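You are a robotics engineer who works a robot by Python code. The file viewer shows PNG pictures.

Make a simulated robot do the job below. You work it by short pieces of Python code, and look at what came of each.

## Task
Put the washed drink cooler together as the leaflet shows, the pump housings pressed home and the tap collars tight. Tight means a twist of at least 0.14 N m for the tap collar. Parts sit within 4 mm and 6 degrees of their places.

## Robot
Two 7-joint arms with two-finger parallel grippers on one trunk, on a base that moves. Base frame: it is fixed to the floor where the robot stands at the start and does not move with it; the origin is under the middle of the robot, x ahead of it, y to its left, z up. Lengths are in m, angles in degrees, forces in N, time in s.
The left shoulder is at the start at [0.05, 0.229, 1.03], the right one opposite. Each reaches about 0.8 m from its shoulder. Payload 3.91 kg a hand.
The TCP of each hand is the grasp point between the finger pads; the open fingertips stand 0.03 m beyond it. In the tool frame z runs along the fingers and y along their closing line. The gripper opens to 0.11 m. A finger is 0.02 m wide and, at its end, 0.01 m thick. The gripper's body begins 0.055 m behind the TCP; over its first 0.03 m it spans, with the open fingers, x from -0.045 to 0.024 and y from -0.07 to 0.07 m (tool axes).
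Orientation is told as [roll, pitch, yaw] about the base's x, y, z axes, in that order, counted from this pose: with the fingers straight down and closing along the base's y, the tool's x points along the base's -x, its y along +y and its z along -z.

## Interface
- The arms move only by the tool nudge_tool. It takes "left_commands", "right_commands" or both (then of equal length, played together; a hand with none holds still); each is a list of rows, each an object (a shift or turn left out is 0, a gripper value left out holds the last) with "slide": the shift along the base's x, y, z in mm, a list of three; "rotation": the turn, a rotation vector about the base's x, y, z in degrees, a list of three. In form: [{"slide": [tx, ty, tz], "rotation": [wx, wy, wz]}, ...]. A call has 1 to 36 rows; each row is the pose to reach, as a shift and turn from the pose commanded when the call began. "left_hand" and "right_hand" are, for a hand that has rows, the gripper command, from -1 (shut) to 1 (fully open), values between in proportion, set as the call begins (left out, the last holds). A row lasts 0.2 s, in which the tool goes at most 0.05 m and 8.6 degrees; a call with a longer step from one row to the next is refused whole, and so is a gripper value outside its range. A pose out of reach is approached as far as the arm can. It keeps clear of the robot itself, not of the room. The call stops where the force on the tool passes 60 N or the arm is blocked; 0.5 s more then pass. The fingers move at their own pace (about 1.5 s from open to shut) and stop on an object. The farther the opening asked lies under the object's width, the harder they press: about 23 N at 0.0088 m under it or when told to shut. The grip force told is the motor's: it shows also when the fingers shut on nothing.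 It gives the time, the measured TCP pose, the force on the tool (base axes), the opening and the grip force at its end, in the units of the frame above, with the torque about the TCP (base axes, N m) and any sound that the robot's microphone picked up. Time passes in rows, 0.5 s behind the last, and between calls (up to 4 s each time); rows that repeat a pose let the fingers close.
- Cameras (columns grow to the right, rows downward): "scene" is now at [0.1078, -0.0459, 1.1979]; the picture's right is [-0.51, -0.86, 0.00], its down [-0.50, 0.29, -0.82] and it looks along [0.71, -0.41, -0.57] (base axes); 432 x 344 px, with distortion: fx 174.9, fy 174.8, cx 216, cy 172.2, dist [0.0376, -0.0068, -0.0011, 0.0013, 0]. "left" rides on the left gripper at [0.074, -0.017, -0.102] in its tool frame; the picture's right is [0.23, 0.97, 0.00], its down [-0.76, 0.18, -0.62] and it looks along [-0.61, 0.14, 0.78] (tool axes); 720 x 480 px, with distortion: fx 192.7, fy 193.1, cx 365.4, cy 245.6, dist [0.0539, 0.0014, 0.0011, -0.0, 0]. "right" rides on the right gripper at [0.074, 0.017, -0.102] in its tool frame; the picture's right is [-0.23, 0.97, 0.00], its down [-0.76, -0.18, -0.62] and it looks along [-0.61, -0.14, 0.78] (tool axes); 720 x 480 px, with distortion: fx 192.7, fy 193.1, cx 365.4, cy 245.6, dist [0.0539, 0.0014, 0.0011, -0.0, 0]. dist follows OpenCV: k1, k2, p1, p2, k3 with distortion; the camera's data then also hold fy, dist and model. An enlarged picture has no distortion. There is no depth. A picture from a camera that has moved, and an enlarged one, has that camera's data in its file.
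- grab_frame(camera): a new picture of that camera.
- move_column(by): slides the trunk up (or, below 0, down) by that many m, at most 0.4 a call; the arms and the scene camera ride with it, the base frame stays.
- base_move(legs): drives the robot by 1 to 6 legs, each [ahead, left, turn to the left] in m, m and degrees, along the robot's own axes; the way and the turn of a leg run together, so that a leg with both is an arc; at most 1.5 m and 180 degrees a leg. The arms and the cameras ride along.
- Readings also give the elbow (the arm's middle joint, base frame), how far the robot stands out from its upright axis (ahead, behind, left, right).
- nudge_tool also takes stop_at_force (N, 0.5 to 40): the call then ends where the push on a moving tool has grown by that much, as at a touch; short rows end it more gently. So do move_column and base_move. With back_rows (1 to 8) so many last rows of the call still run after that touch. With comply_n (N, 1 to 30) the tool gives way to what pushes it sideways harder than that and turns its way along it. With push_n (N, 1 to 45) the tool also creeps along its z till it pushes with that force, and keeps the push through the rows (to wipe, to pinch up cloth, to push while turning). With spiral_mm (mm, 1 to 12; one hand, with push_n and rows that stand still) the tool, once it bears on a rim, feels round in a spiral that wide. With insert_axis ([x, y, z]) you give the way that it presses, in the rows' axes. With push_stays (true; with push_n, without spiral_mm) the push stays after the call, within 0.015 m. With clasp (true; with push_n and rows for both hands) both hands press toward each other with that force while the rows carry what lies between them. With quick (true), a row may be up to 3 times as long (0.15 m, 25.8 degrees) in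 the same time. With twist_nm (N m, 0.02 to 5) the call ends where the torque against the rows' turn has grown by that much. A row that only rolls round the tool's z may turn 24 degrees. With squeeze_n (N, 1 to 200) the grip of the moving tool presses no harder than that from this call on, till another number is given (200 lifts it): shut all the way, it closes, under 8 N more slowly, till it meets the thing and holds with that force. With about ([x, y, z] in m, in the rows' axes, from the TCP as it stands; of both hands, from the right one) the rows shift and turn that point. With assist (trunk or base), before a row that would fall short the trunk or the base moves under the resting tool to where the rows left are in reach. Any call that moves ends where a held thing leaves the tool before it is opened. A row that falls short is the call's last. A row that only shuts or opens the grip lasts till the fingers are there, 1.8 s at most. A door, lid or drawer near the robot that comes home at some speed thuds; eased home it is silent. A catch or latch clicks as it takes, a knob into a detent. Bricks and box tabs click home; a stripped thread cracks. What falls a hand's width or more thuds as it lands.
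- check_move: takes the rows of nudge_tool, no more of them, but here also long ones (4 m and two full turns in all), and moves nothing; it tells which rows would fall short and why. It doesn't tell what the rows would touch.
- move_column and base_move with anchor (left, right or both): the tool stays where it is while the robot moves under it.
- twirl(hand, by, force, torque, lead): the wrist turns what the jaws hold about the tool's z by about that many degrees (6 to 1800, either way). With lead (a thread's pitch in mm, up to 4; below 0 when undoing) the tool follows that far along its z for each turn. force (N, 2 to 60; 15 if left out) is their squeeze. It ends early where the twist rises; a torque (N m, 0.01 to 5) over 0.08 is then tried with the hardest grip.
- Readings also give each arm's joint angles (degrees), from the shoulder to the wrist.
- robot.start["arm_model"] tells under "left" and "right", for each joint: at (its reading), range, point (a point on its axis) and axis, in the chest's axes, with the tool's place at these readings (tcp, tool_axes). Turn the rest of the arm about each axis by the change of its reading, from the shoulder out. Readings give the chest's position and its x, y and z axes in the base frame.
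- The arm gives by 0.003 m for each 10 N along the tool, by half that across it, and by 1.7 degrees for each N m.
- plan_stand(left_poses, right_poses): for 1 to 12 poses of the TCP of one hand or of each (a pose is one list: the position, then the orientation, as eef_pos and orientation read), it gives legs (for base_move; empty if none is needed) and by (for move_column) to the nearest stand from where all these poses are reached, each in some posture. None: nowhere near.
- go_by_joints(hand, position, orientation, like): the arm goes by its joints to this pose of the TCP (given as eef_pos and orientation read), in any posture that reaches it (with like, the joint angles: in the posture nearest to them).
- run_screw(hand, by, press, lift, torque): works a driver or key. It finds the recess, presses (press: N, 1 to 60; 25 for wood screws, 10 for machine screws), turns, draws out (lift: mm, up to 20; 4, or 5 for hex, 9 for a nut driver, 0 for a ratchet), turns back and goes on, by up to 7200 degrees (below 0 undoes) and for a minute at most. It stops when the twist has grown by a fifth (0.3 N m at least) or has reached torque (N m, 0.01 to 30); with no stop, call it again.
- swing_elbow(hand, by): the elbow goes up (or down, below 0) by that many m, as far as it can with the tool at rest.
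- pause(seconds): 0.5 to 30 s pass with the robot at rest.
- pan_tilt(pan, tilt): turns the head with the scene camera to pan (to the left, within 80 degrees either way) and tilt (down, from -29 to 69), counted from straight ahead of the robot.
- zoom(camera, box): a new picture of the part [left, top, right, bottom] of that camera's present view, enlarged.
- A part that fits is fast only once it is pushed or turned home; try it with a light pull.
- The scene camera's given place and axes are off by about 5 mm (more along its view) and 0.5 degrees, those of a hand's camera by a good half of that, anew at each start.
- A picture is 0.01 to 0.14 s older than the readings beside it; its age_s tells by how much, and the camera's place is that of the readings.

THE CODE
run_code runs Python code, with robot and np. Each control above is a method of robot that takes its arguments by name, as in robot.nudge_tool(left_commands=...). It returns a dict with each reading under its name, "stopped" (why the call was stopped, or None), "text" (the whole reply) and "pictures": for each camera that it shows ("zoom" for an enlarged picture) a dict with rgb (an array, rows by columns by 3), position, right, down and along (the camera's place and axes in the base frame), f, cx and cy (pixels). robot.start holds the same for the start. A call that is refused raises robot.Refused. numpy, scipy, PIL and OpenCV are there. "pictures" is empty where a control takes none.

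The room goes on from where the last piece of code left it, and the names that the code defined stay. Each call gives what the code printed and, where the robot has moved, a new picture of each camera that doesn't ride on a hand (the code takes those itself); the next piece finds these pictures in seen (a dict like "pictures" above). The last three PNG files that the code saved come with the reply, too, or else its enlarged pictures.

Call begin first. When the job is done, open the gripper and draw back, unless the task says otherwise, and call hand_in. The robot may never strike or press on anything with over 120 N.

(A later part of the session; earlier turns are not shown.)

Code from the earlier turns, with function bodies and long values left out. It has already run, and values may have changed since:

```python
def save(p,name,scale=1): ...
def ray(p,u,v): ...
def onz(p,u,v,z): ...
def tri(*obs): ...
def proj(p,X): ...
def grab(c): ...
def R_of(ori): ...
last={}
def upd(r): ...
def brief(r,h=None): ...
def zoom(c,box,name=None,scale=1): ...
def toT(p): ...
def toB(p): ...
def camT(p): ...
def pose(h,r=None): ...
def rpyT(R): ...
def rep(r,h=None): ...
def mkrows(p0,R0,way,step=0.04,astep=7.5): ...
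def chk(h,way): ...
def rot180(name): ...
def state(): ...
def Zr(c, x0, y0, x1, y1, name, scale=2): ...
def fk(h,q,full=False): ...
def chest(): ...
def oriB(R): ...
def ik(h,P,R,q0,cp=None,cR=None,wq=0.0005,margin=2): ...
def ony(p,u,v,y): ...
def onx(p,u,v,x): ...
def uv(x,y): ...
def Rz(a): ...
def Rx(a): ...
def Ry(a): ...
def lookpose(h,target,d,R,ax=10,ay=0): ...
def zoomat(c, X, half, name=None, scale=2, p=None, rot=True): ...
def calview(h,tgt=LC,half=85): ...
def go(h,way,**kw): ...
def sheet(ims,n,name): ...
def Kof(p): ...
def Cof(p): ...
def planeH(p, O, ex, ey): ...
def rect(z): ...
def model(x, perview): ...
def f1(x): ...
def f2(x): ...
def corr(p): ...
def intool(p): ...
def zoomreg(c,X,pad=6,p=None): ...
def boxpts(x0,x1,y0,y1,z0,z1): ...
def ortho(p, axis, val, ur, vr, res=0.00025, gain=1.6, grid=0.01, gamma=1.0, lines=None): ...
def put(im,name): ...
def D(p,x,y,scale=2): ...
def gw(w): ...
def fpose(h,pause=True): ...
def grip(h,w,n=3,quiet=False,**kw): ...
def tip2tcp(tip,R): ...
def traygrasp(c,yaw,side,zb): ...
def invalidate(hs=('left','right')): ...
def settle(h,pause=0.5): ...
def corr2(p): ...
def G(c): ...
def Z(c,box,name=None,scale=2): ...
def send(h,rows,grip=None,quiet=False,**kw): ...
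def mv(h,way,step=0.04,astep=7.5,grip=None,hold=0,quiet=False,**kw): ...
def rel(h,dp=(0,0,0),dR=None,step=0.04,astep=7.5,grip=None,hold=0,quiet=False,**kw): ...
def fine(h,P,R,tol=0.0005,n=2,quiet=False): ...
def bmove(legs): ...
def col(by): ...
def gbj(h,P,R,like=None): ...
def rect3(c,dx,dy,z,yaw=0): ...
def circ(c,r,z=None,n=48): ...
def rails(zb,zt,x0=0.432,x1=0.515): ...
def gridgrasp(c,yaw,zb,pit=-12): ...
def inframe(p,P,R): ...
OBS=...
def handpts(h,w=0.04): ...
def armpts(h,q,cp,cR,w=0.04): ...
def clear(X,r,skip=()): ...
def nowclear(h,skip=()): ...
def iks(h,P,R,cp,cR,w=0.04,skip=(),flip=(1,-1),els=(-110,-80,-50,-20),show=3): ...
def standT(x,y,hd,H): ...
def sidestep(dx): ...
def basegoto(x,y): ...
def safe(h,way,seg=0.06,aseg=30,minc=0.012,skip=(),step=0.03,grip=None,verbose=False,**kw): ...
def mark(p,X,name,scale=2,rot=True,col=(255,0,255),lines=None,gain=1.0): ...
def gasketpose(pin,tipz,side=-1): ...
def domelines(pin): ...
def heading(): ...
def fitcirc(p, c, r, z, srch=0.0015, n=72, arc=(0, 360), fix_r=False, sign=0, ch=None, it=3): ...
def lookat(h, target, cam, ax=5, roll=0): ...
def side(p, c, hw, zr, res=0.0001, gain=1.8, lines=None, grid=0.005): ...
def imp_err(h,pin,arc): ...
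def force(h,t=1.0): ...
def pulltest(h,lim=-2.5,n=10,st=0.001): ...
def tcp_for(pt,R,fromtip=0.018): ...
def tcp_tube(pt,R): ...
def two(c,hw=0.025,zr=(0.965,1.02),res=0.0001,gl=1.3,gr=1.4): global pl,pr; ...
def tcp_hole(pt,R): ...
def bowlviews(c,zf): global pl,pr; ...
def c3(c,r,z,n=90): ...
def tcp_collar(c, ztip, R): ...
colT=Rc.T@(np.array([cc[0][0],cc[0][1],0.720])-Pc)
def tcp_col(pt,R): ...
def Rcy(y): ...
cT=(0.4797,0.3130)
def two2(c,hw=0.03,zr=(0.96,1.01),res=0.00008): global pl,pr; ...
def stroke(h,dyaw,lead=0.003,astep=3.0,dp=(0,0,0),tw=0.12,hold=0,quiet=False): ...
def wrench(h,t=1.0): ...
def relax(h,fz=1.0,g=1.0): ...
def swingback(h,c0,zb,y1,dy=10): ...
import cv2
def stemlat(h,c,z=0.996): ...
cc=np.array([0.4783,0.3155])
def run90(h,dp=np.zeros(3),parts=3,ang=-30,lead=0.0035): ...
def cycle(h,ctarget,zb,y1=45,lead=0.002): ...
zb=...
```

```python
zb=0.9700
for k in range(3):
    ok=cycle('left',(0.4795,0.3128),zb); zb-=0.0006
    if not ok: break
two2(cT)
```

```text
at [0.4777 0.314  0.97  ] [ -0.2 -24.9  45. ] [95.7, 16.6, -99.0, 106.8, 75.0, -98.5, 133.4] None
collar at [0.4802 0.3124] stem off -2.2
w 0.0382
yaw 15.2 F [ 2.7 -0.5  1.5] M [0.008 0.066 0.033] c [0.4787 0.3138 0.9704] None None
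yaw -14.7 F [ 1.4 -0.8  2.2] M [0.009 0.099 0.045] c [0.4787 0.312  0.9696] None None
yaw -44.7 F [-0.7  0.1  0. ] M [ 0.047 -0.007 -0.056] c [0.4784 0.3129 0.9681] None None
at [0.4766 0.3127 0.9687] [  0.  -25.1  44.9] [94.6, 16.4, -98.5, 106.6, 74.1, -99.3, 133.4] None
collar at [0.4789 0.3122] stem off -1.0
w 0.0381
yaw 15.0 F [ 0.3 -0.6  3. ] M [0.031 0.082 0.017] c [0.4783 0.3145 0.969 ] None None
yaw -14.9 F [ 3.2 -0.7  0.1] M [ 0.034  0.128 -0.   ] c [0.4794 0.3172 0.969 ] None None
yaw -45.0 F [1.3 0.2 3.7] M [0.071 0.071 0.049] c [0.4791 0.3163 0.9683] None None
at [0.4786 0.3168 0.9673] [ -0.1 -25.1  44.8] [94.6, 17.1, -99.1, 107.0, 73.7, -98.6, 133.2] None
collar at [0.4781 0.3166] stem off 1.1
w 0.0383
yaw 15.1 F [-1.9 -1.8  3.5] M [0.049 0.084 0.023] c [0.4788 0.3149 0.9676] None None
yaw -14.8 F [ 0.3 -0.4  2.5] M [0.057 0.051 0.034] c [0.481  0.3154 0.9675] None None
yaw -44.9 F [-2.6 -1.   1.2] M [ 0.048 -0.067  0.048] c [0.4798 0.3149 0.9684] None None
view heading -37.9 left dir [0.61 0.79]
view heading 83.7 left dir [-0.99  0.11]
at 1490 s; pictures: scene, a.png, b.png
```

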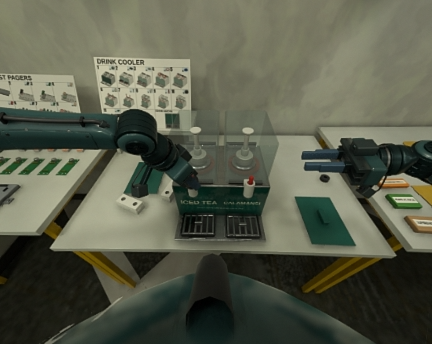

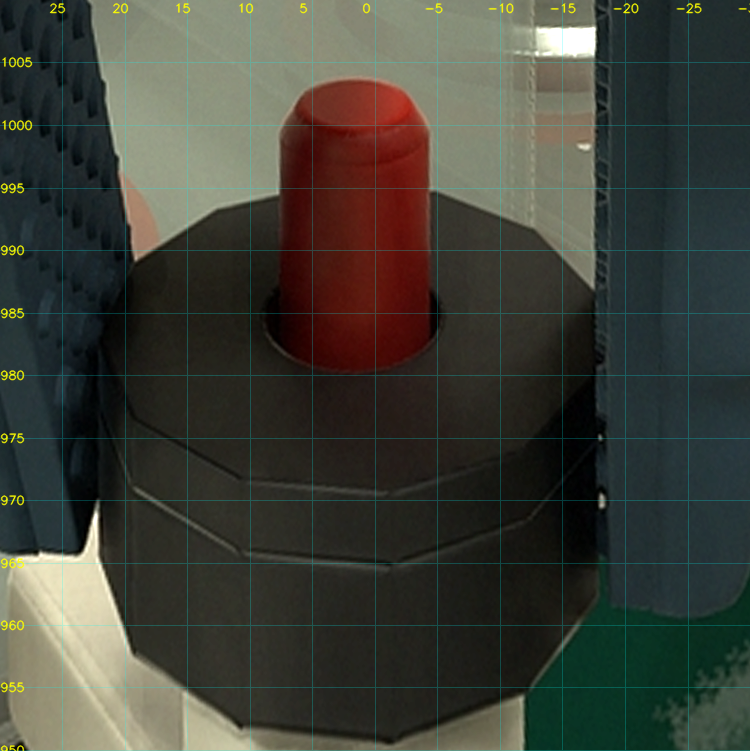

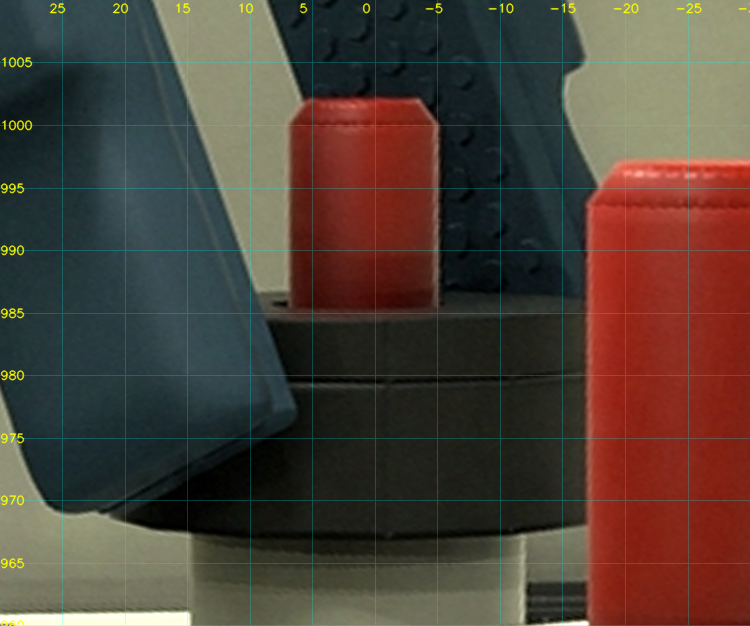

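```python
zb=0.9688
for k in range(3):
    ok=cycle('left',(0.4795,0.3128),zb,lead=0.0015); zb-=0.0005
    if not ok: break
two2(cT)
```

```text
at [0.4805 0.3145 0.9688] [  0.  -24.9  45. ] [96.2, 16.7, -99.5, 106.4, 75.4, -98.0, 133.0] None
collar at [0.4806 0.3143] stem off -0.2
w 0.0382
yaw 15.1 F [-0.3 -0.4  0.3] M [0.023 0.012 0.004] c [0.4792 0.3146 0.9676] None None
yaw -15.0 F [ 0.8 -0.   3.4] M [0.023 0.162 0.018] c [0.4793 0.3146 0.9679] None None
yaw -45.1 F [-0.6  0.4  0.6] M [ 0.031 -0.014 -0.069] c [0.4797 0.3137 0.9686] None None
at [0.4804 0.3136 0.9678] [  0.  -25.1  45.2] [95.4, 16.2, -99.3, 106.0, 74.8, -98.4, 133.3] None
collar at [0.4788 0.3145] stem off 1.4
w 0.0382
yaw 14.3 F [ 0.  -0.1 -0.5] M [ 0.035 -0.031 -0.019] c [0.4789 0.3115 0.9678] None None
yaw -15.6 F [ 0.2 -0.2  2.2] M [ 0.017  0.036 -0.008] c [0.4794 0.3107 0.9675] None None
yaw -45.9 F [-1.8 -0.2  3.2] M [0.039 0.04  0.045] c [0.4798 0.3104 0.967 ] None None
at [0.4778 0.3102 0.9668] [  0.2 -25.   44.9] [94.2, 15.8, -99.2, 105.9, 73.7, -98.8, 133.6] None
collar at [0.479  0.3103] stem off -0.4
w 0.0383
yaw 15.1 F [ 3.1 -0.4  2.9] M [ 0.05   0.088 -0.005] c [0.4773 0.3115 0.9668] None None
yaw -15.0 F [ 2.5 -0.8  0.3] M [0.054 0.074 0.043] c [0.4781 0.3126 0.9658] None None
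yaw -45.2 F [ 0.1 -1.2  4.7] M [ 0.149 -0.087  0.019] c [0.4776 0.3128 0.9662] None None
view heading -35.9 left dir [0.59 0.81]
view heading 83.7 left dir [-0.99  0.11]
at 1566 s; pictures: scene, a.png, b.png
```

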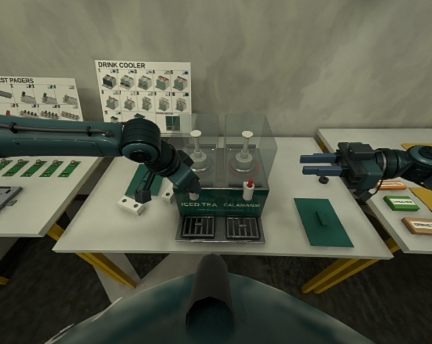

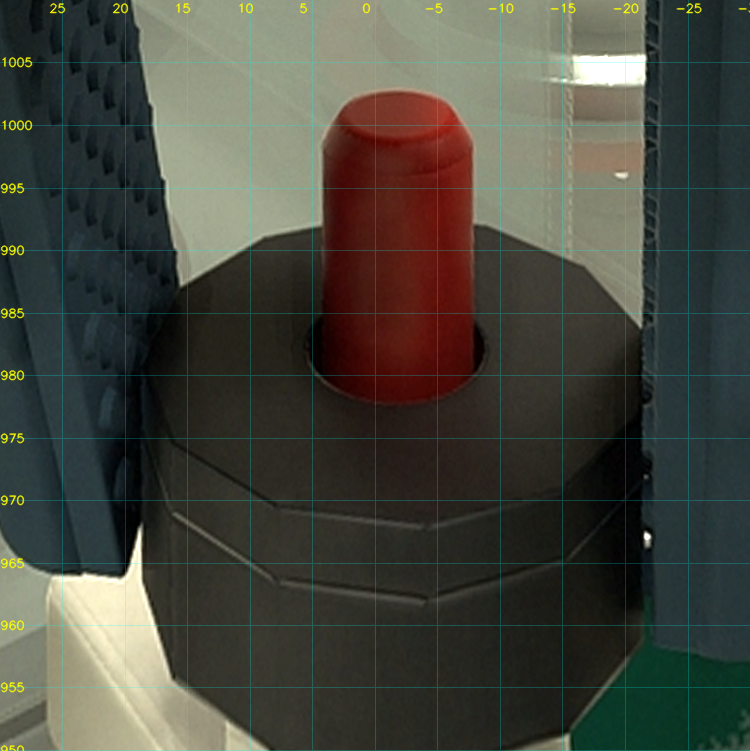

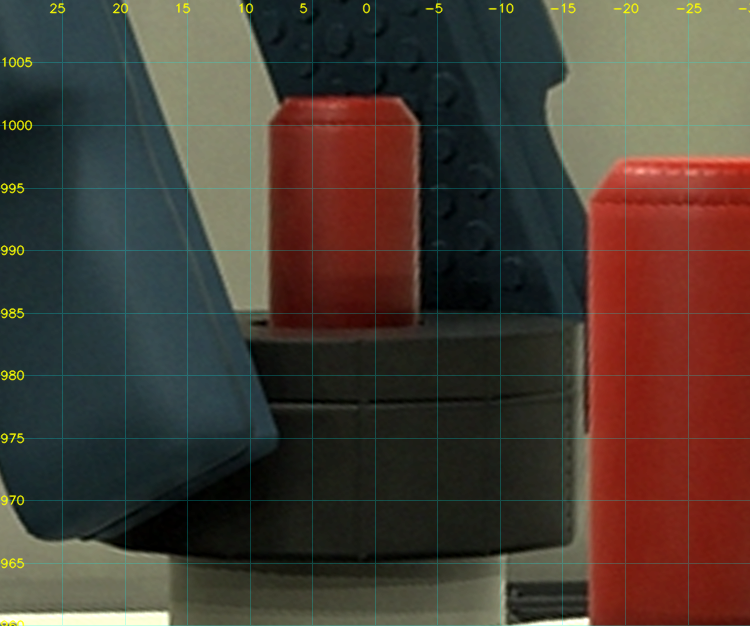

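```python
def run90(h,dp=np.zeros(3),parts=6,ang=-15,lead=0.0015):
    for i in range(parts):
        f,m=wrench(h,0.6)
        dz=np.clip((f[2]-1.2)/2500,-0.001,0.0015)
        r=stroke(h,ang,lead=lead,astep=1.0,dp=np.array(dp)/parts+np.array([f[0]/9000,f[1]/9000,dz]),quiet=True,tw=0.10)
        settle(h); f,m=wrench(h,1.0)
        print('yaw %.1f'%rpyT(pose(h)[1])[2],'F',np.round(f,1),'M',np.round(m,3),'c',np.round(pose(h)[0]+pose(h)[1]@colT,4),r['stopped'],r.get('heard'))
        if r['stopped'] or m[2]>0.09: return False
    return True
zb=0.9672
ok=cycle('left',(0.4795,0.3128),zb,lead=0.0015)
two2(cT)
```

```text
at [0.4765 0.3124 0.9674] [ -0.1 -25.2  44.8] [95.1, 16.2, -99.8, 106.7, 74.1, -98.1, 133.8] None
collar at [0.4789 0.3131] stem off -0.7
w 0.038
yaw 29.8 F [0.3 0.7 1.8] M [-0.036  0.059  0.006] c [0.4784 0.3136 0.9668] None None
yaw 14.8 F [-0.3 -0.4  0.4] M [-0.008  0.023 -0.037] c [0.4791 0.3146 0.9662] None None
yaw -0.0 F [-0.6 -0.4  4.1] M [0.062 0.062 0.004] c [0.4793 0.3156 0.9665] None None
yaw -15.1 F [-0.2 -0.2 -0.3] M [0.003 0.02  0.003] c [0.4792 0.3169 0.9656] None None
yaw -30.5 F [-0.3 -0.   5.9] M [ 0.212  0.062 -0.018] c [0.4801 0.3165 0.9662] None None
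yaw -45.1 F [-0.  -1.1  2.8] M [0.053 0.03  0.019] c [0.4799 0.3167 0.9671] None None
view heading -38.0 left dir [0.62 0.79]
view heading 83.6 left dir [-0.99  0.11]
at 1614 s; pictures: scene, a.png, b.png
```

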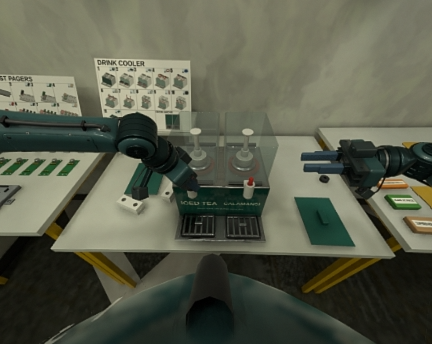

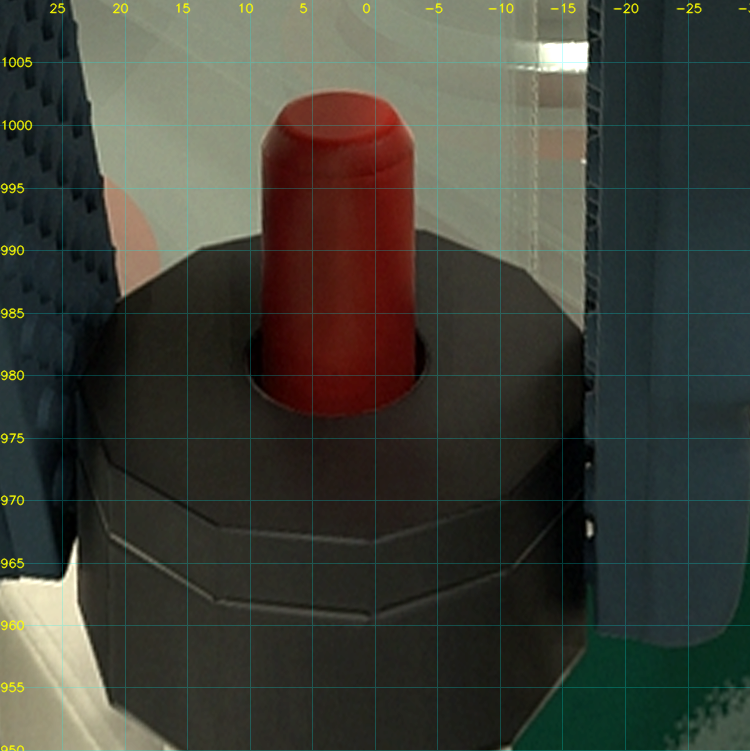

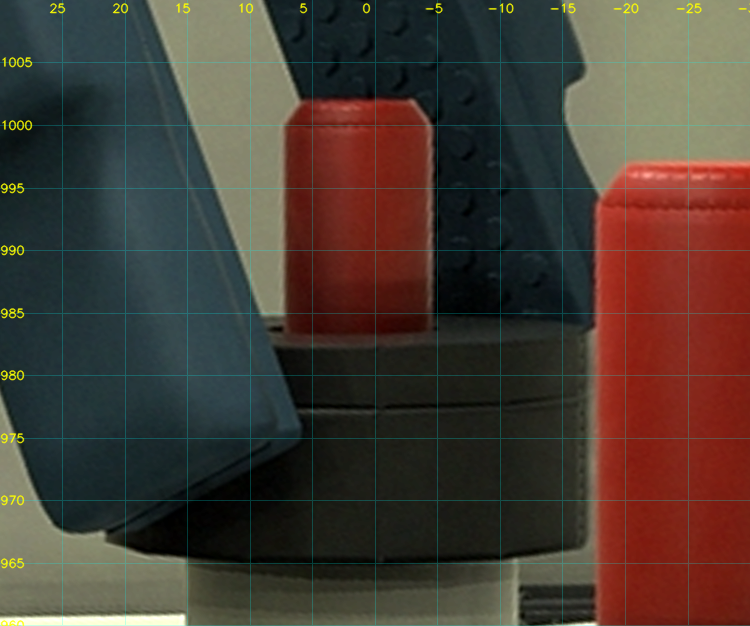

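```python
zb=0.9667
ok=cycle('left',(0.4795,0.3125),zb,lead=0.0015)
two2(cT)
```

```text
at [0.4801 0.3169 0.9664] [ -0.1 -24.9  45. ] [94.5, 17.1, -99.5, 106.5, 73.5, -97.9, 132.9] None
collar at [0.4797 0.3171] stem off 1.8
w 0.0383
left T [0.4688 0.3107 0.9978] rpy [ -0.1 -24.8  34.9] F [-0.8 -0.6  0.2] M [-0.02  0.03  0.01] w 0.0383 g 23.3
STOPPED stopped in row 11 (left hand): the torque grew by the amount asked; the commanded pose is now the measured one
   left joints allow a turn about the tool's z of: [300.0, -50.0] | stops so far: 1 | stopped in row 11 (left hand): the torque grew by the amount asked; the commanded pose is now the measured one
yaw 34.9 F [-0.5  1.   0.3] M [-0.004 -0.015 -0.041] c [0.4773 0.317  0.9646] stopped in row 11 (left hand): the torque grew by the amount asked; the commanded pose is now the measured one None
view heading 41.3 left dir [-0.66  0.75]
view heading 83.6 left dir [-0.99  0.11]
at 1633 s; pictures: scene, a.png, b.png
```

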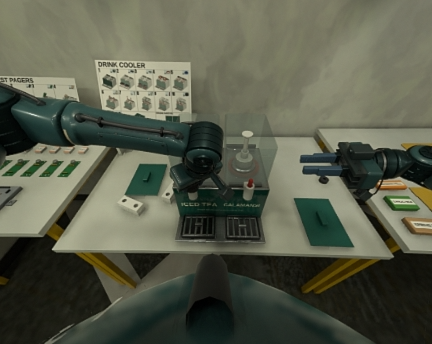

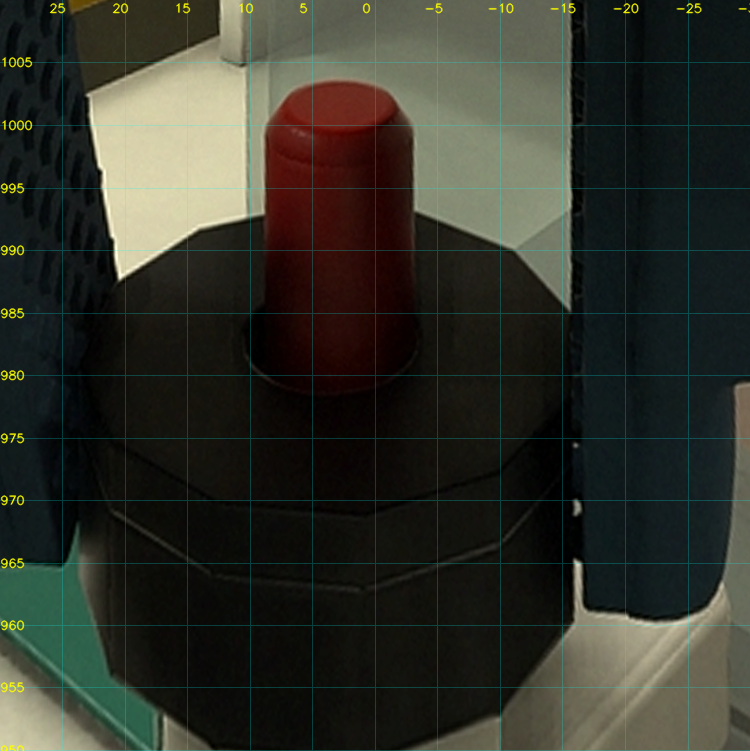

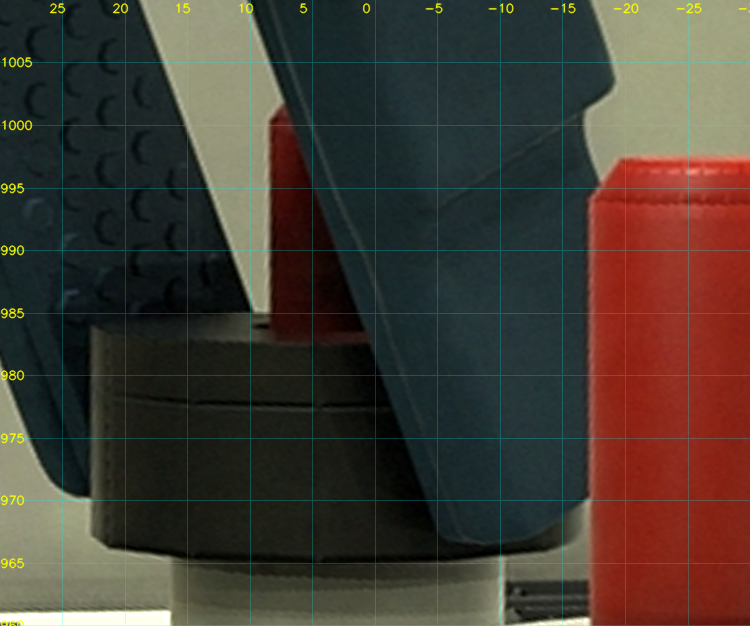

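```python
rel('left',(0.001,-0.003,0),step=0.001,hold=2)
def creep(h,n=10,da=-1.0,lim=0.19):
    for i in range(n):
        f,m=wrench(h,0.6)
        dz=np.clip((f[2]-1.2)/2500,-0.0008,0.001)
        r=stroke(h,da,lead=0.002,astep=0.5,dp=(f[0]/12000,f[1]/12000,dz),tw=None,hold=1,quiet=True)
        f,m=wrench(h,1.0)
        print('yaw %.1f'%rpyT(pose(h)[1])[2],'F',np.round(f,1),'M',np.round(m,3),'c',np.round(pose(h)[0]+pose(h)[1]@colT,4),r['stopped'],r.get('heard'),last[h+'_gripper_width'])
        if r['stopped'] or m[2]>lim: return True
    return False
creep('left',8)
```

```text
left T [0.4696 0.3066 0.999 ] rpy [ -0.1 -25.   35.1] F [-1.7  1.2  0.3] M [-0.01  0.01  0.09] w 0.0383 g 22.6
   left joints allow a turn about the tool's z of: [300.0, -50.0] | stops so far: 1
yaw 34.3 F [2.7 1.1 2.9] M [-0.048  0.147  0.148] c [0.4786 0.3134 0.966 ] None None 0.0383
yaw 33.7 F [0.2 0.4 0.1] M [0.001 0.063 0.098] c [0.478  0.3132 0.9666] None None 0.0383
yaw 33.3 F [-0.9  1.2  0.5] M [-0.025  0.005  0.085] c [0.4787 0.3136 0.9672] None None 0.0383
yaw 32.7 F [ 0.3  0.4 -0.4] M [-0.003  0.024  0.088] c [0.478  0.3132 0.9664] None None 0.0383
yaw 32.2 F [1.9 1.7 0.1] M [0.008 0.057 0.136] c [0.4791 0.3131 0.9655] None None 0.0383
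yaw 31.3 F [-1.7  0.6  2.5] M [-0.023  0.002  0.134] c [0.4792 0.3129 0.9655] None None 0.0383
yaw 30.6 F [ 0.6 -0.4  0.5] M [0.004 0.061 0.177] c [0.4792 0.3128 0.9655] None None 0.0383
yaw 30.0 F [0.3 0.  2.5] M [0.005 0.052 0.141] c [0.4793 0.3131 0.9655] None None 0.0383
at 1655 s; pictures: scene
```

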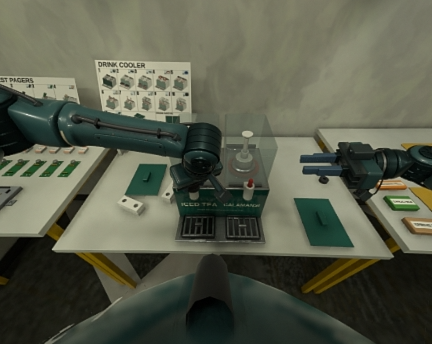

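```python
for k in range(2):
    done=creep('left',6,lim=0.215)
    if done: break
print([np.round(wrench('left',2.0)[1],3) for _ in range(2)])
```

```text
yaw 29.3 F [-0.8 -0.3  0.1] M [-0.003  0.003  0.148] c [0.4793 0.3132 0.9655] None None 0.0383
yaw 28.6 F [-0.2  1.9  4.7] M [-0.012  0.093  0.201] c [0.4793 0.3132 0.9654] None None 0.0383
yaw 28.2 F [0.7 1.7 1.1] M [-0.042  0.062  0.138] c [0.4794 0.3126 0.9654] None None 0.0383
yaw 27.4 F [-2.2  1.7  1.8] M [-0.067 -0.009  0.152] c [0.4798 0.3124 0.9655] None None 0.0383
yaw 26.8 F [-0.   1.3  2.7] M [0.01  0.015 0.177] c [0.4797 0.3122 0.9654] None None 0.0383
yaw 26.1 F [-0.8  1.9  2. ] M [-0.066  0.05   0.198] c [0.4798 0.3121 0.9655] None None 0.0383
yaw 25.6 F [0.3 1.6 3.1] M [-0.058  0.094  0.197] c [0.4798 0.312  0.9654] None None 0.0383
yaw 25.0 F [0.1 3.4 2.3] M [-0.07   0.096  0.188] c [0.4798 0.3119 0.9654] None None 0.0383
yaw 24.2 F [0.4 2.  2.6] M [-0.003  0.103  0.213] c [0.4806 0.3118 0.965 ] None None 0.0383
yaw 23.9 F [-1.  3.  2.] M [-0.017  0.071  0.146] c [0.4806 0.3116 0.965 ] None None 0.0383
yaw 23.4 F [-0.   0.3  2.4] M [0.063 0.056 0.207] c [0.4807 0.3117 0.965 ] None None 0.0384
yaw 22.7 F [-0.7  3.6 -0.7] M [ 0.003 -0.033  0.202] c [0.4799 0.3119 0.9655] None None 0.0384
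[array([0.062, 0.011, 0.213]), array([ 0.017, -0.015,  0.171])]
at 1686 s; pictures: scene
```

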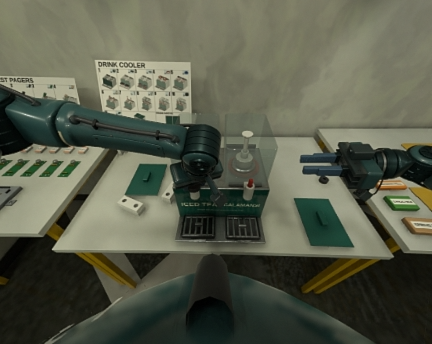

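```python
creep('left',5,lim=0.26)
ms=np.array([wrench('left',1.5)[1][2] for _ in range(4)]); print(ms,ms.mean())
```

```text
yaw 22.1 F [2.6 0.7 2.1] M [0.007 0.065 0.198] c [0.4798 0.3117 0.9654] None None 0.0384
yaw 21.7 F [-0.2  1.9  0.3] M [-0.027  0.021  0.24 ] c [0.4799 0.3117 0.9655] None None 0.0384
yaw 21.4 F [ 0.8 -0.   2.9] M [0.033 0.058 0.175] c [0.4797 0.3118 0.9654] None None 0.0384
yaw 21.0 F [1.4 0.7 3.9] M [-0.031  0.08   0.241] c [0.4799 0.3119 0.9655] None None 0.0384
yaw 20.7 F [2.4 2.8 4. ] M [-0.046  0.102  0.195] c [0.4799 0.3117 0.9654] None None 0.0384
[0.1942 0.1732 0.1895 0.1763] 0.18328780783894866
at 1704 s; pictures: scene
```

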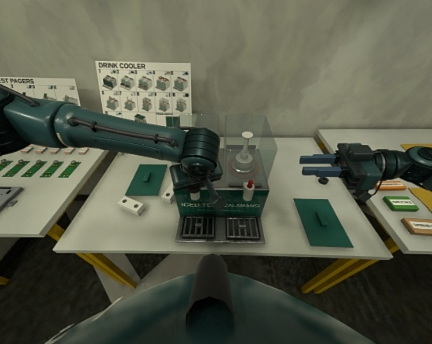

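```python
two2(cT)
print(last['text'])
```

```text
view heading 31.5 left dir [-0.52  0.85]
view heading 83.6 left dir [-0.99  0.11]
t: 1704.1
left_eef_pos: [0.5389, -0.1512, 0.9984]
left_orientation: [1.3, -26.2, -27.8]
left_contact_force: [1.3, 1.7, 2.6]
left_mean force: [1.48, 0.95, 2.94]
left_moment: [-0.17, 0.17, 0.2]
left_gripper_width: 0.0384
left_grip_force: 23.0
left_joint angles: [95.6, 20.4, -102.2, 113.5, 67.2, -90.4, 114.7]
left_elbow: [0.6777, 0.0886, 1.228]
right_eef_pos: [0.3203, -0.3478, 1.0674]
right_orientation: [0.1, -80.7, 32.1]
right_contact_force: [1.0, -0.2, -0.2]
right_mean force: [0.24, -0.11, 0.05]
right_moment: [0.01, -0.03, 0.0]
right_gripper_width: 0.0299
right_grip_force: 0.1
right_joint angles: [20.5, 68.4, -25.0, 103.0, 147.8, -59.3, -82.4]
right_elbow: [-0.1006, -0.2992, 1.0949]
trunk travel left (down, up): [-0.421, 0.082]
robot x, y, heading: [0.2019, 0.1332, -47.7]
stands out: [0.476, 0.295, 0.377, 0.582]
chest position: [0.2063, 0.1307, 1.204]
chest axes: [[0.6756, -0.7373, 0.0002], [0.7373, 0.6756, -0.0002], [0.0, 0.0003, 1.0]]
head pan, tilt: [0.0, 45.0]
stops so far: 1
at 1704 s; pictures: a.png, b.png
```

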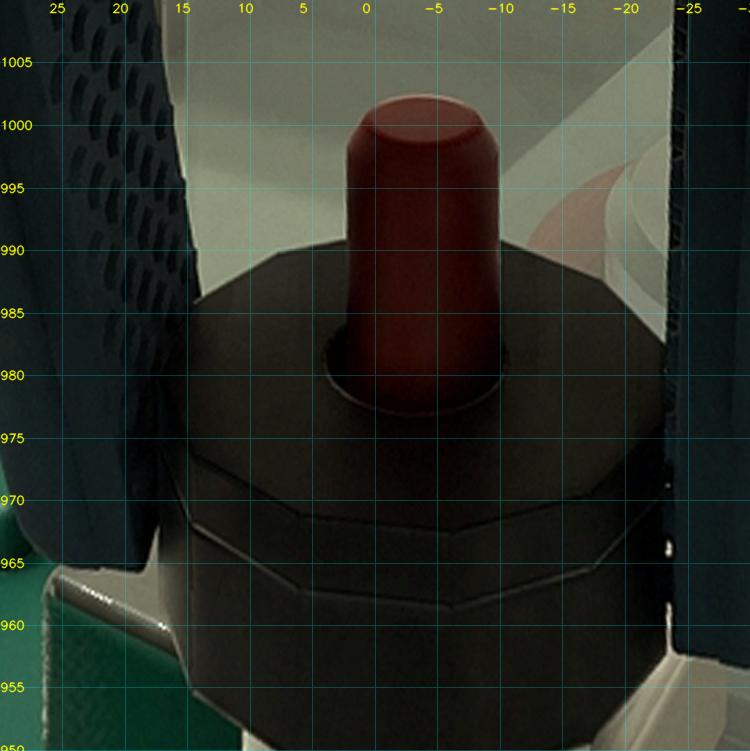

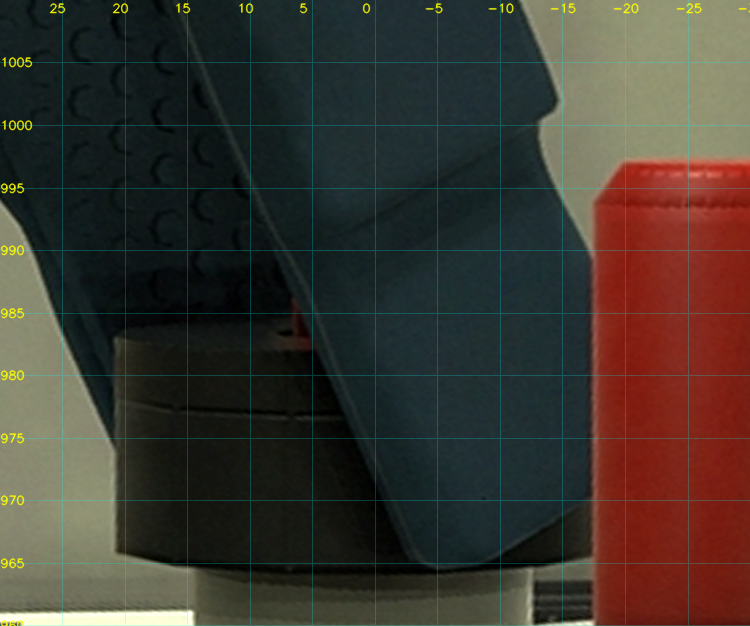

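```python
r=stroke('left',-5,lead=0.002,astep=0.4,dp=(0,0.0012,0.0003),tw=None,hold=2)
ms=np.array([wrench('left',1.0)[1] for _ in range(3)]); print(ms,ms.mean(0), r.get('heard'))
```

```text
left T [0.4697 0.3042 0.9982] rpy [  1.1 -26.4  16.6] F [ 0.5 -0.5  2.4] M [0.01 0.   0.25] w 0.0384 g 23.0
   left joints allow a turn about the tool's z of: [290.0, -80.0] | stops so far: 1
[[-0.0442  0.0542  0.2463]
 [-0.1326  0.0288  0.2252]
 [-0.1071  0.0054  0.2016]] [-0.0946  0.0295  0.2244] None
at 1710 s; pictures: scene
```

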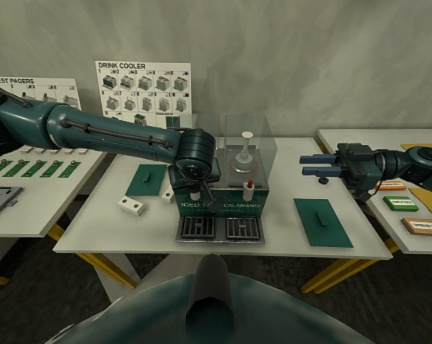

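```python
grip('left',0.042,n=2,quiet=True); r=grip('left',0.055,n=2); invalidate(['left']); settle('left')
Pc,Rc=pose('left')
mv('left',(Pc+[-0.008,0,0.055],Rcy(15)),step=0.01,stop_at_force=3); settle('left')
OBS['tapL']=(0.458,0.53,0.292,0.333,0.917,1.003)
two2(cT,zr=(0.95,1.01))
p=G('left'); put(ortho(p,'z',1.066,(0.06,0.40),(0.48,0.76),res=0.0003,gain=1.4),'c.png')
```

```text
left T [0.4688 0.3048 0.998 ] rpy [  1.3 -26.5  15.9] F [-1.4  0.7  0.4] M [ 0.   -0.03  0.  ] w 0.0552 g 0.1
   left joints allow a turn about the tool's z of: [290.0, -80.0] | stops so far: 1
left T [0.4613 0.3062 1.0526] rpy [ -0.1 -24.6  14.9] F [ 0.2 -0.2  0.1] M [-0.    0.03  0.03] w 0.0552 g 0.0
   left joints allow a turn about the tool's z of: [280.0, -70.0] | stops so far: 1
view heading 23.6 left dir [-0.4   0.92]
view heading 83.7 left dir [-0.99  0.11]
at 1716 s; pictures: scene, a.png, b.png, c.png
```

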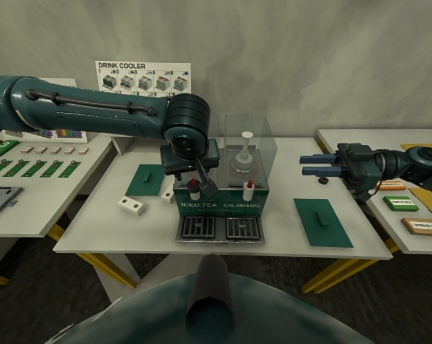

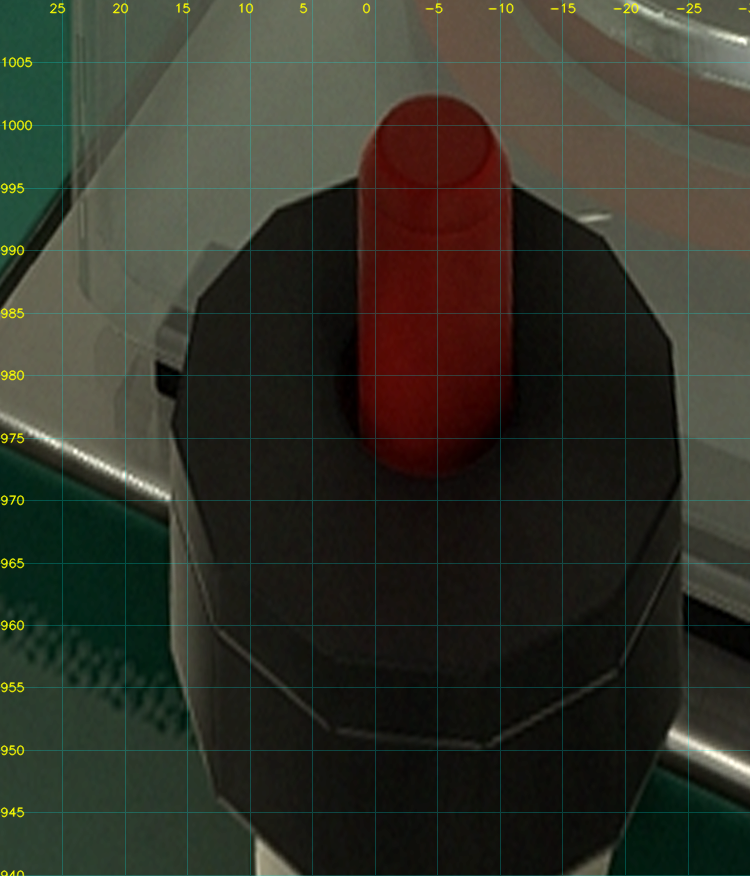

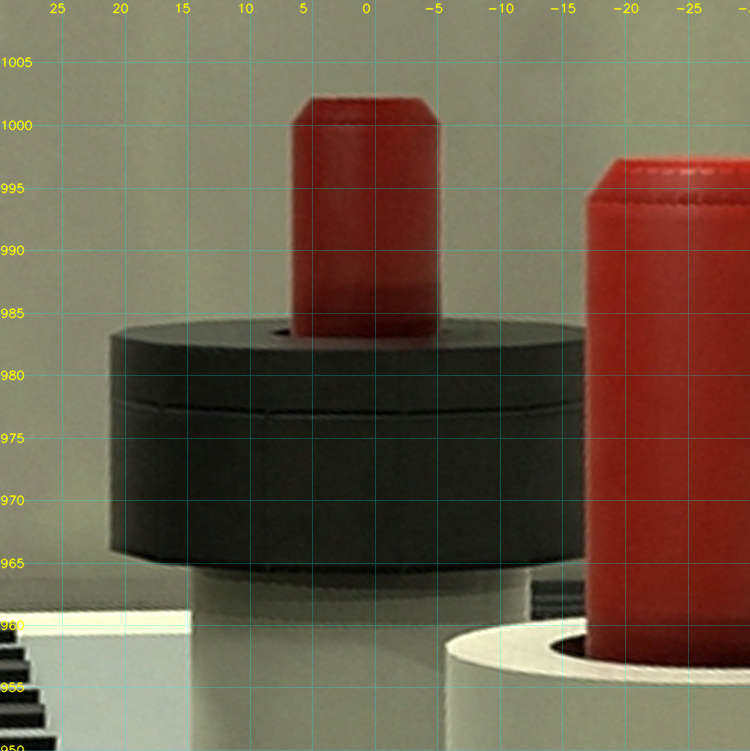

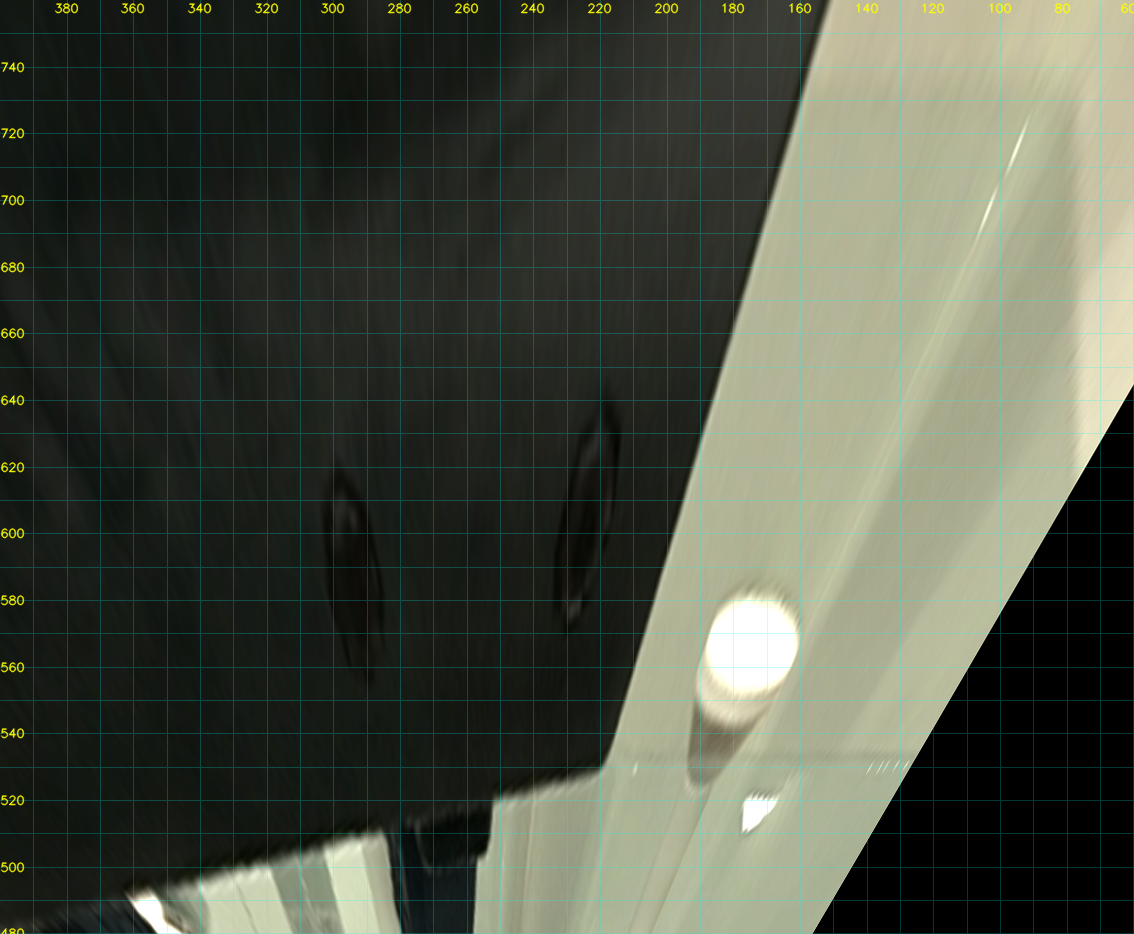

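```python
R_=Rcy(0)
mv('left',(tcp_col((0.478,0.308,1.01),R_),R_),step=0.01,quiet=True); settle('left')
(o,w),l=stemlat('left',(0.478,0.308)); print(o,l)
cY=0.308+o
mv('left',(tcp_col((0.478,cY,0.966),R_),R_),step=0.006,stop_at_force=3); settle('left')
gap=(last['left_gripper_width']+0.001-0.039)/2; print(gap)
mv('left',(tcp_col((0.478,0.3120+gap,0.966),R_),R_),step=0.001,stop_at_force=5); settle('left')
mv('left',(tcp_col((0.478,0.3125,0.966),R_),R_),step=0.002,quiet=True); settle('left')
two2(cT,zr=(0.95,1.01))
```

```text
0.0008499999999998977 [-0.1267  0.9919]
left T [0.4671 0.3083 0.9988] rpy [  0.1 -25.   -0.1] F [-0.3  0.3 -1. ] M [-0.    0.03  0.02] w 0.0552 g 0.2
   left joints allow a turn about the tool's z of: [280.0, -100.0] | stops so far: 1
0.0086
left T [0.4659 0.3206 0.9983] rpy [  0.1 -25.   -0.1] F [-0.2 -0.6  0.3] M [-0.05  0.02 -0.03] w 0.0556 g 0.1
   left joints allow a turn about the tool's z of: [280.0, -110.0] | stops so far: 1
view heading 8.3 left dir [-0.14  0.99]
view heading 83.7 left dir [-0.99  0.11]
at 1725 s; pictures: scene, a.png, b.png
```

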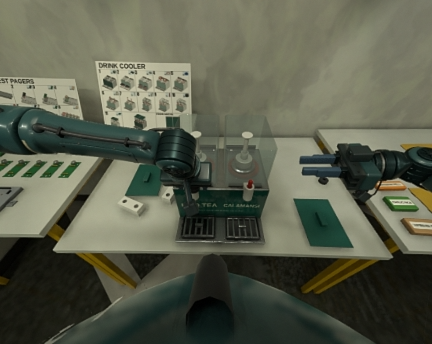

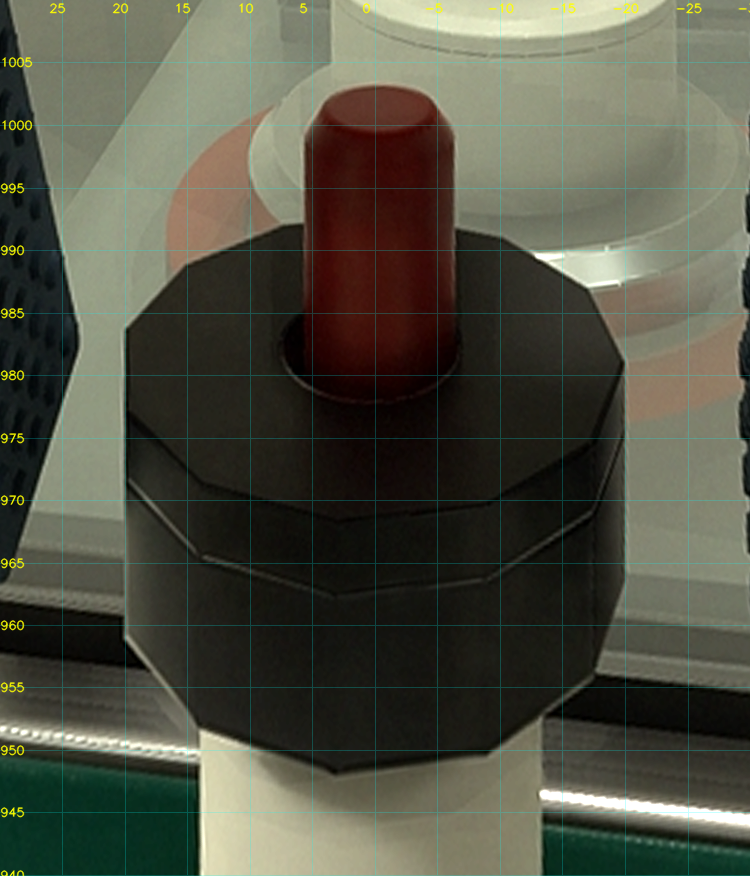

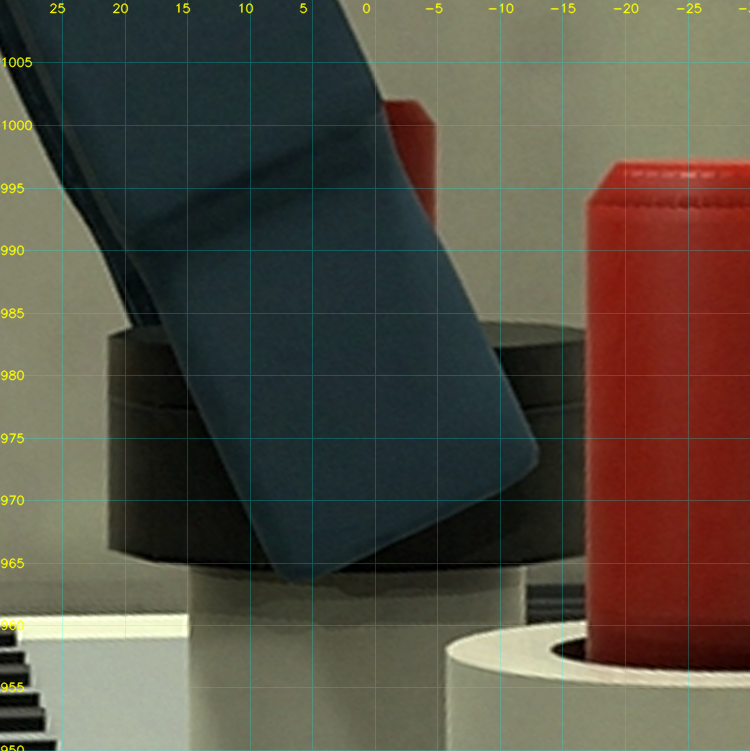

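```python
Pc,Rc=pose('left')
mv('left',(Pc+[-0.008,0,0.06],Rc),step=0.01,stop_at_force=3,quiet=True)
ok1=safe('left',[(np.array([0.47,0.40,1.10]),R_of([0,-40,-10])),(np.array([0.50,0.58,1.20]),R_of([0,-65,-10]))])
ok2=safe('right',[(np.array([0.52,-0.06,1.06]),R_of([0,-55,40])),(np.array([0.58,-0.08,1.0]),R_of([0,-25,0]))],grip=gw(0.055))
if ok1 and ok2:
    basegoto(0.04,0.02); basegoto(0.125,0.02)
    print(pose('left')[0],pose('right')[0],last['left_joint angles'])
    ok=safe('right',[(np.array([0.70,-0.25,0.92]),Rcy(10)),(np.array([0.726,-0.263,0.785]),Rcy(15))],verbose=True)
    if ok:
        settle('right'); p=zoomreg('right',boxpts(0.71,0.77,-0.29,-0.23,0.72,0.76))
        put(ortho(p,'z',0.737,(-0.30,-0.22),(0.70,0.78),res=0.0001,gain=2.0),'a.png')
```

```text
left clear (0.2022, 'bowlL', 47) [106.5, 91.0, -88.9, 130.2, 64.8, -47.8, 40.0] elbow [0.092 0.78  1.206] H 1.201
right clear (0.1056, 'bowlR', 22) [51.7, 55.9, -44.3, 101.2, 57.3, -85.1, 34.4] elbow [ 0.25  -0.234  1.097] H 1.201
base [0.041  0.0128 1.1998] heading 0.9 None
  took 2.4
base [0.125  0.0201 1.2008] heading 0.9 None
  took 1.4
[0.5863 0.358  1.1989] [ 0.666  -0.3014  0.9994] [106.5, 91.0, -89.0, 130.3, 64.6, -47.9, 40.2]
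[ 0.683 -0.276  0.96 ] (0.1359, 'rtable', 47) [49.9, 51.0, -47.0, 96.7, 54.3, -79.9, 30.1] [ 0.353 -0.436  1.079]
[ 0.7  -0.25  0.92] (0.109, 'rtable', 47) [48.9, 45.7, -49.6, 90.5, 52.2, -74.9, 24.6] [ 0.362 -0.414  1.062]
[ 0.709 -0.254  0.875] (0.0702, 'rtable', 47) [46.4, 43.3, -50.7, 83.6, 51.3, -68.6, 19.6] [ 0.363 -0.407  1.047]
[ 0.717 -0.259  0.83 ] (0.0444, 'rtable', 47) [44.5, 40.1, -51.7, 75.7, 50.9, -62.3, 14.1] [ 0.366 -0.391  1.036]
[ 0.726 -0.263  0.785] (0.0199, 'rtable', 1) [43.2, 36.1, -52.3, 65.7, 51.4, -55.2, 7.5] [ 0.368 -0.375  1.021]
right clear (0.0199, 'rtable', 1) [43.2, 36.1, -52.3, 65.7, 51.4, -55.2, 7.5] elbow [ 0.368 -0.375  1.021] H 1.201
at 1747 s; pictures: scene, a.png
```

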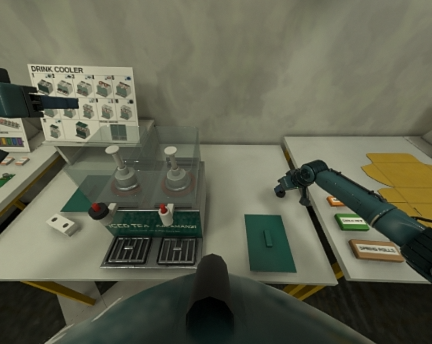

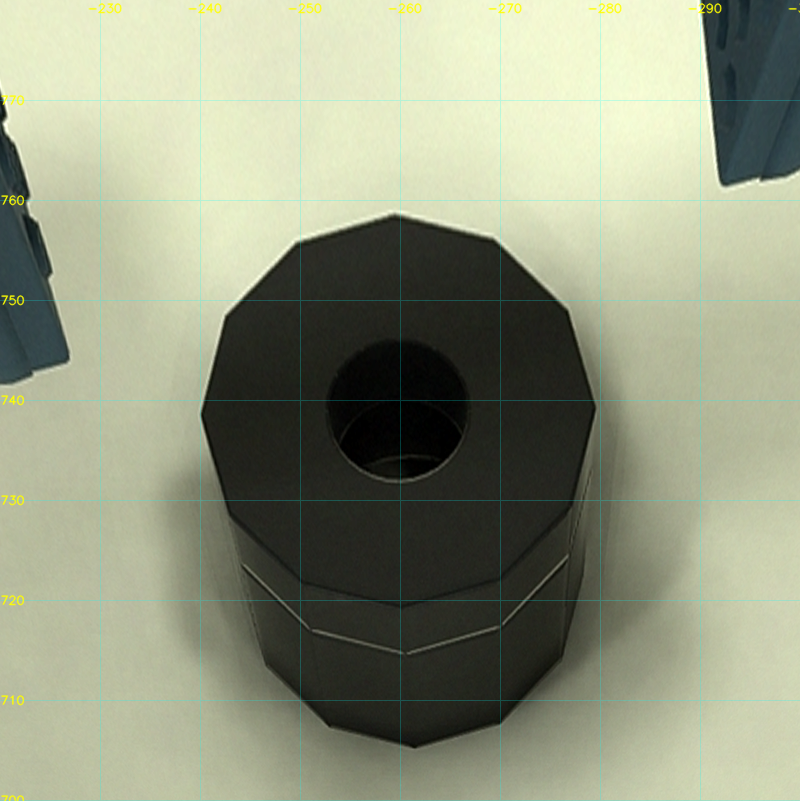

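```python
cC=np.array([0.7392,-0.2598]); RCg=Rcy(-14)
Pg=tcp_collar(cC,0.7277,RCg)
ok=safe('right',[(Pg+[0,0,0.022],RCg)])
settle('right'); fine('right',Pg+[0,0,0.022],RCg)
p=zoomreg('right',boxpts(0.71,0.77,-0.29,-0.23,0.72,0.76)); cc=fitcirc(p,cC,0.0071,0.737,srch=0.002); print(cc)
put(ortho(p,'z',0.737,(-0.30,-0.22),(0.70,0.78),res=0.0001,gain=2.0),'a.png')
if np.linalg.norm(cc[0]-cC)<0.003:
    cC=cc[0]; Pg=tcp_collar(cC,0.7277,RCg)
    mv('right',(Pg,RCg),step=0.004,stop_at_force=3)
    settle('right'); fine('right',Pg,RCg)
    grip('right',0.043,n=2,quiet=True); r=grip('right',0,n=3)
    Pc,Rc=pose('right')
    p=zoomreg('right',boxpts(0.71,0.77,-0.29,-0.23,0.72,0.76))
    cc=fitcirc(p,cC,0.0071,0.737,srch=0.002); print(cc)
    colT=Rc.T@(np.array([cc[0][0],cc[0][1],0.720])-Pc); print(colT)
    mv('right',(Pg+[0,0,0.04],RCg),step=0.01); settle('right')
    Pc,Rc=pose('right'); cb=Pc+Rc@colT; print(cb)
    p=zoomreg('right',boxpts(0.71,0.77,-0.29,-0.23,0.76,0.80))
    put(ortho(p,'z',cb[2]+0.017,(-0.30,-0.22),(0.70,0.78),res=0.0001,gain=2.0),'b.png')
```

```text
right clear (0.0389, 'rtable', 0) [42.8, 30.7, -52.1, 65.1, 33.6, -62.3, 44.3] elbow [ 0.378 -0.349  1.011] H 1.201
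right at [ 0.7286 -0.2576  0.7771] [ -0.1 -24.9 -14.2] err mm [ 0.1  0.4 -0.2]
(array([ 0.7395, -0.2602]), np.float64(0.006881697070860856), 0.07553297761423247)
right T [ 0.7295 -0.2579  0.7555] rpy [  0.  -24.9 -13.7] F [-1.4  0.3  0.2] M [-0.01 -0.    0.01] w 0.0547 g 0.0
   right joints allow a turn about the tool's z of: [180.0, -240.0] | stops so far: 1
right at [ 0.7289 -0.2574  0.7546] [ -0.  -24.9 -13.7] err mm [ 0.1 -0.1  0.3]
right T [ 0.7294 -0.2579  0.7557] rpy [ -0.1 -25.  -13.7] F [ 0.2 -0.3  1.8] M [-0.04  0.03  0.01] w 0.038 g 22.4
   right joints allow a turn about the tool's z of: [180.0, -240.0] | stops so far: 1
(array([ 0.7383, -0.2594]), np.float64(0.006794167323146393), 0.06476398757834415)
[0.0069 0.0007 0.0362]
right T [ 0.7316 -0.2574  0.794 ] rpy [ -0.1 -25.  -14.2] F [-0.1  0.8 -0.2] M [-0.01 -0.03  0.02] w 0.038 g 23.0
   right joints allow a turn about the tool's z of: [180.0, -240.0] | stops so far: 1
[ 0.7403 -0.2589  0.7579]
at 1757 s; pictures: scene, a.png, b.png
```

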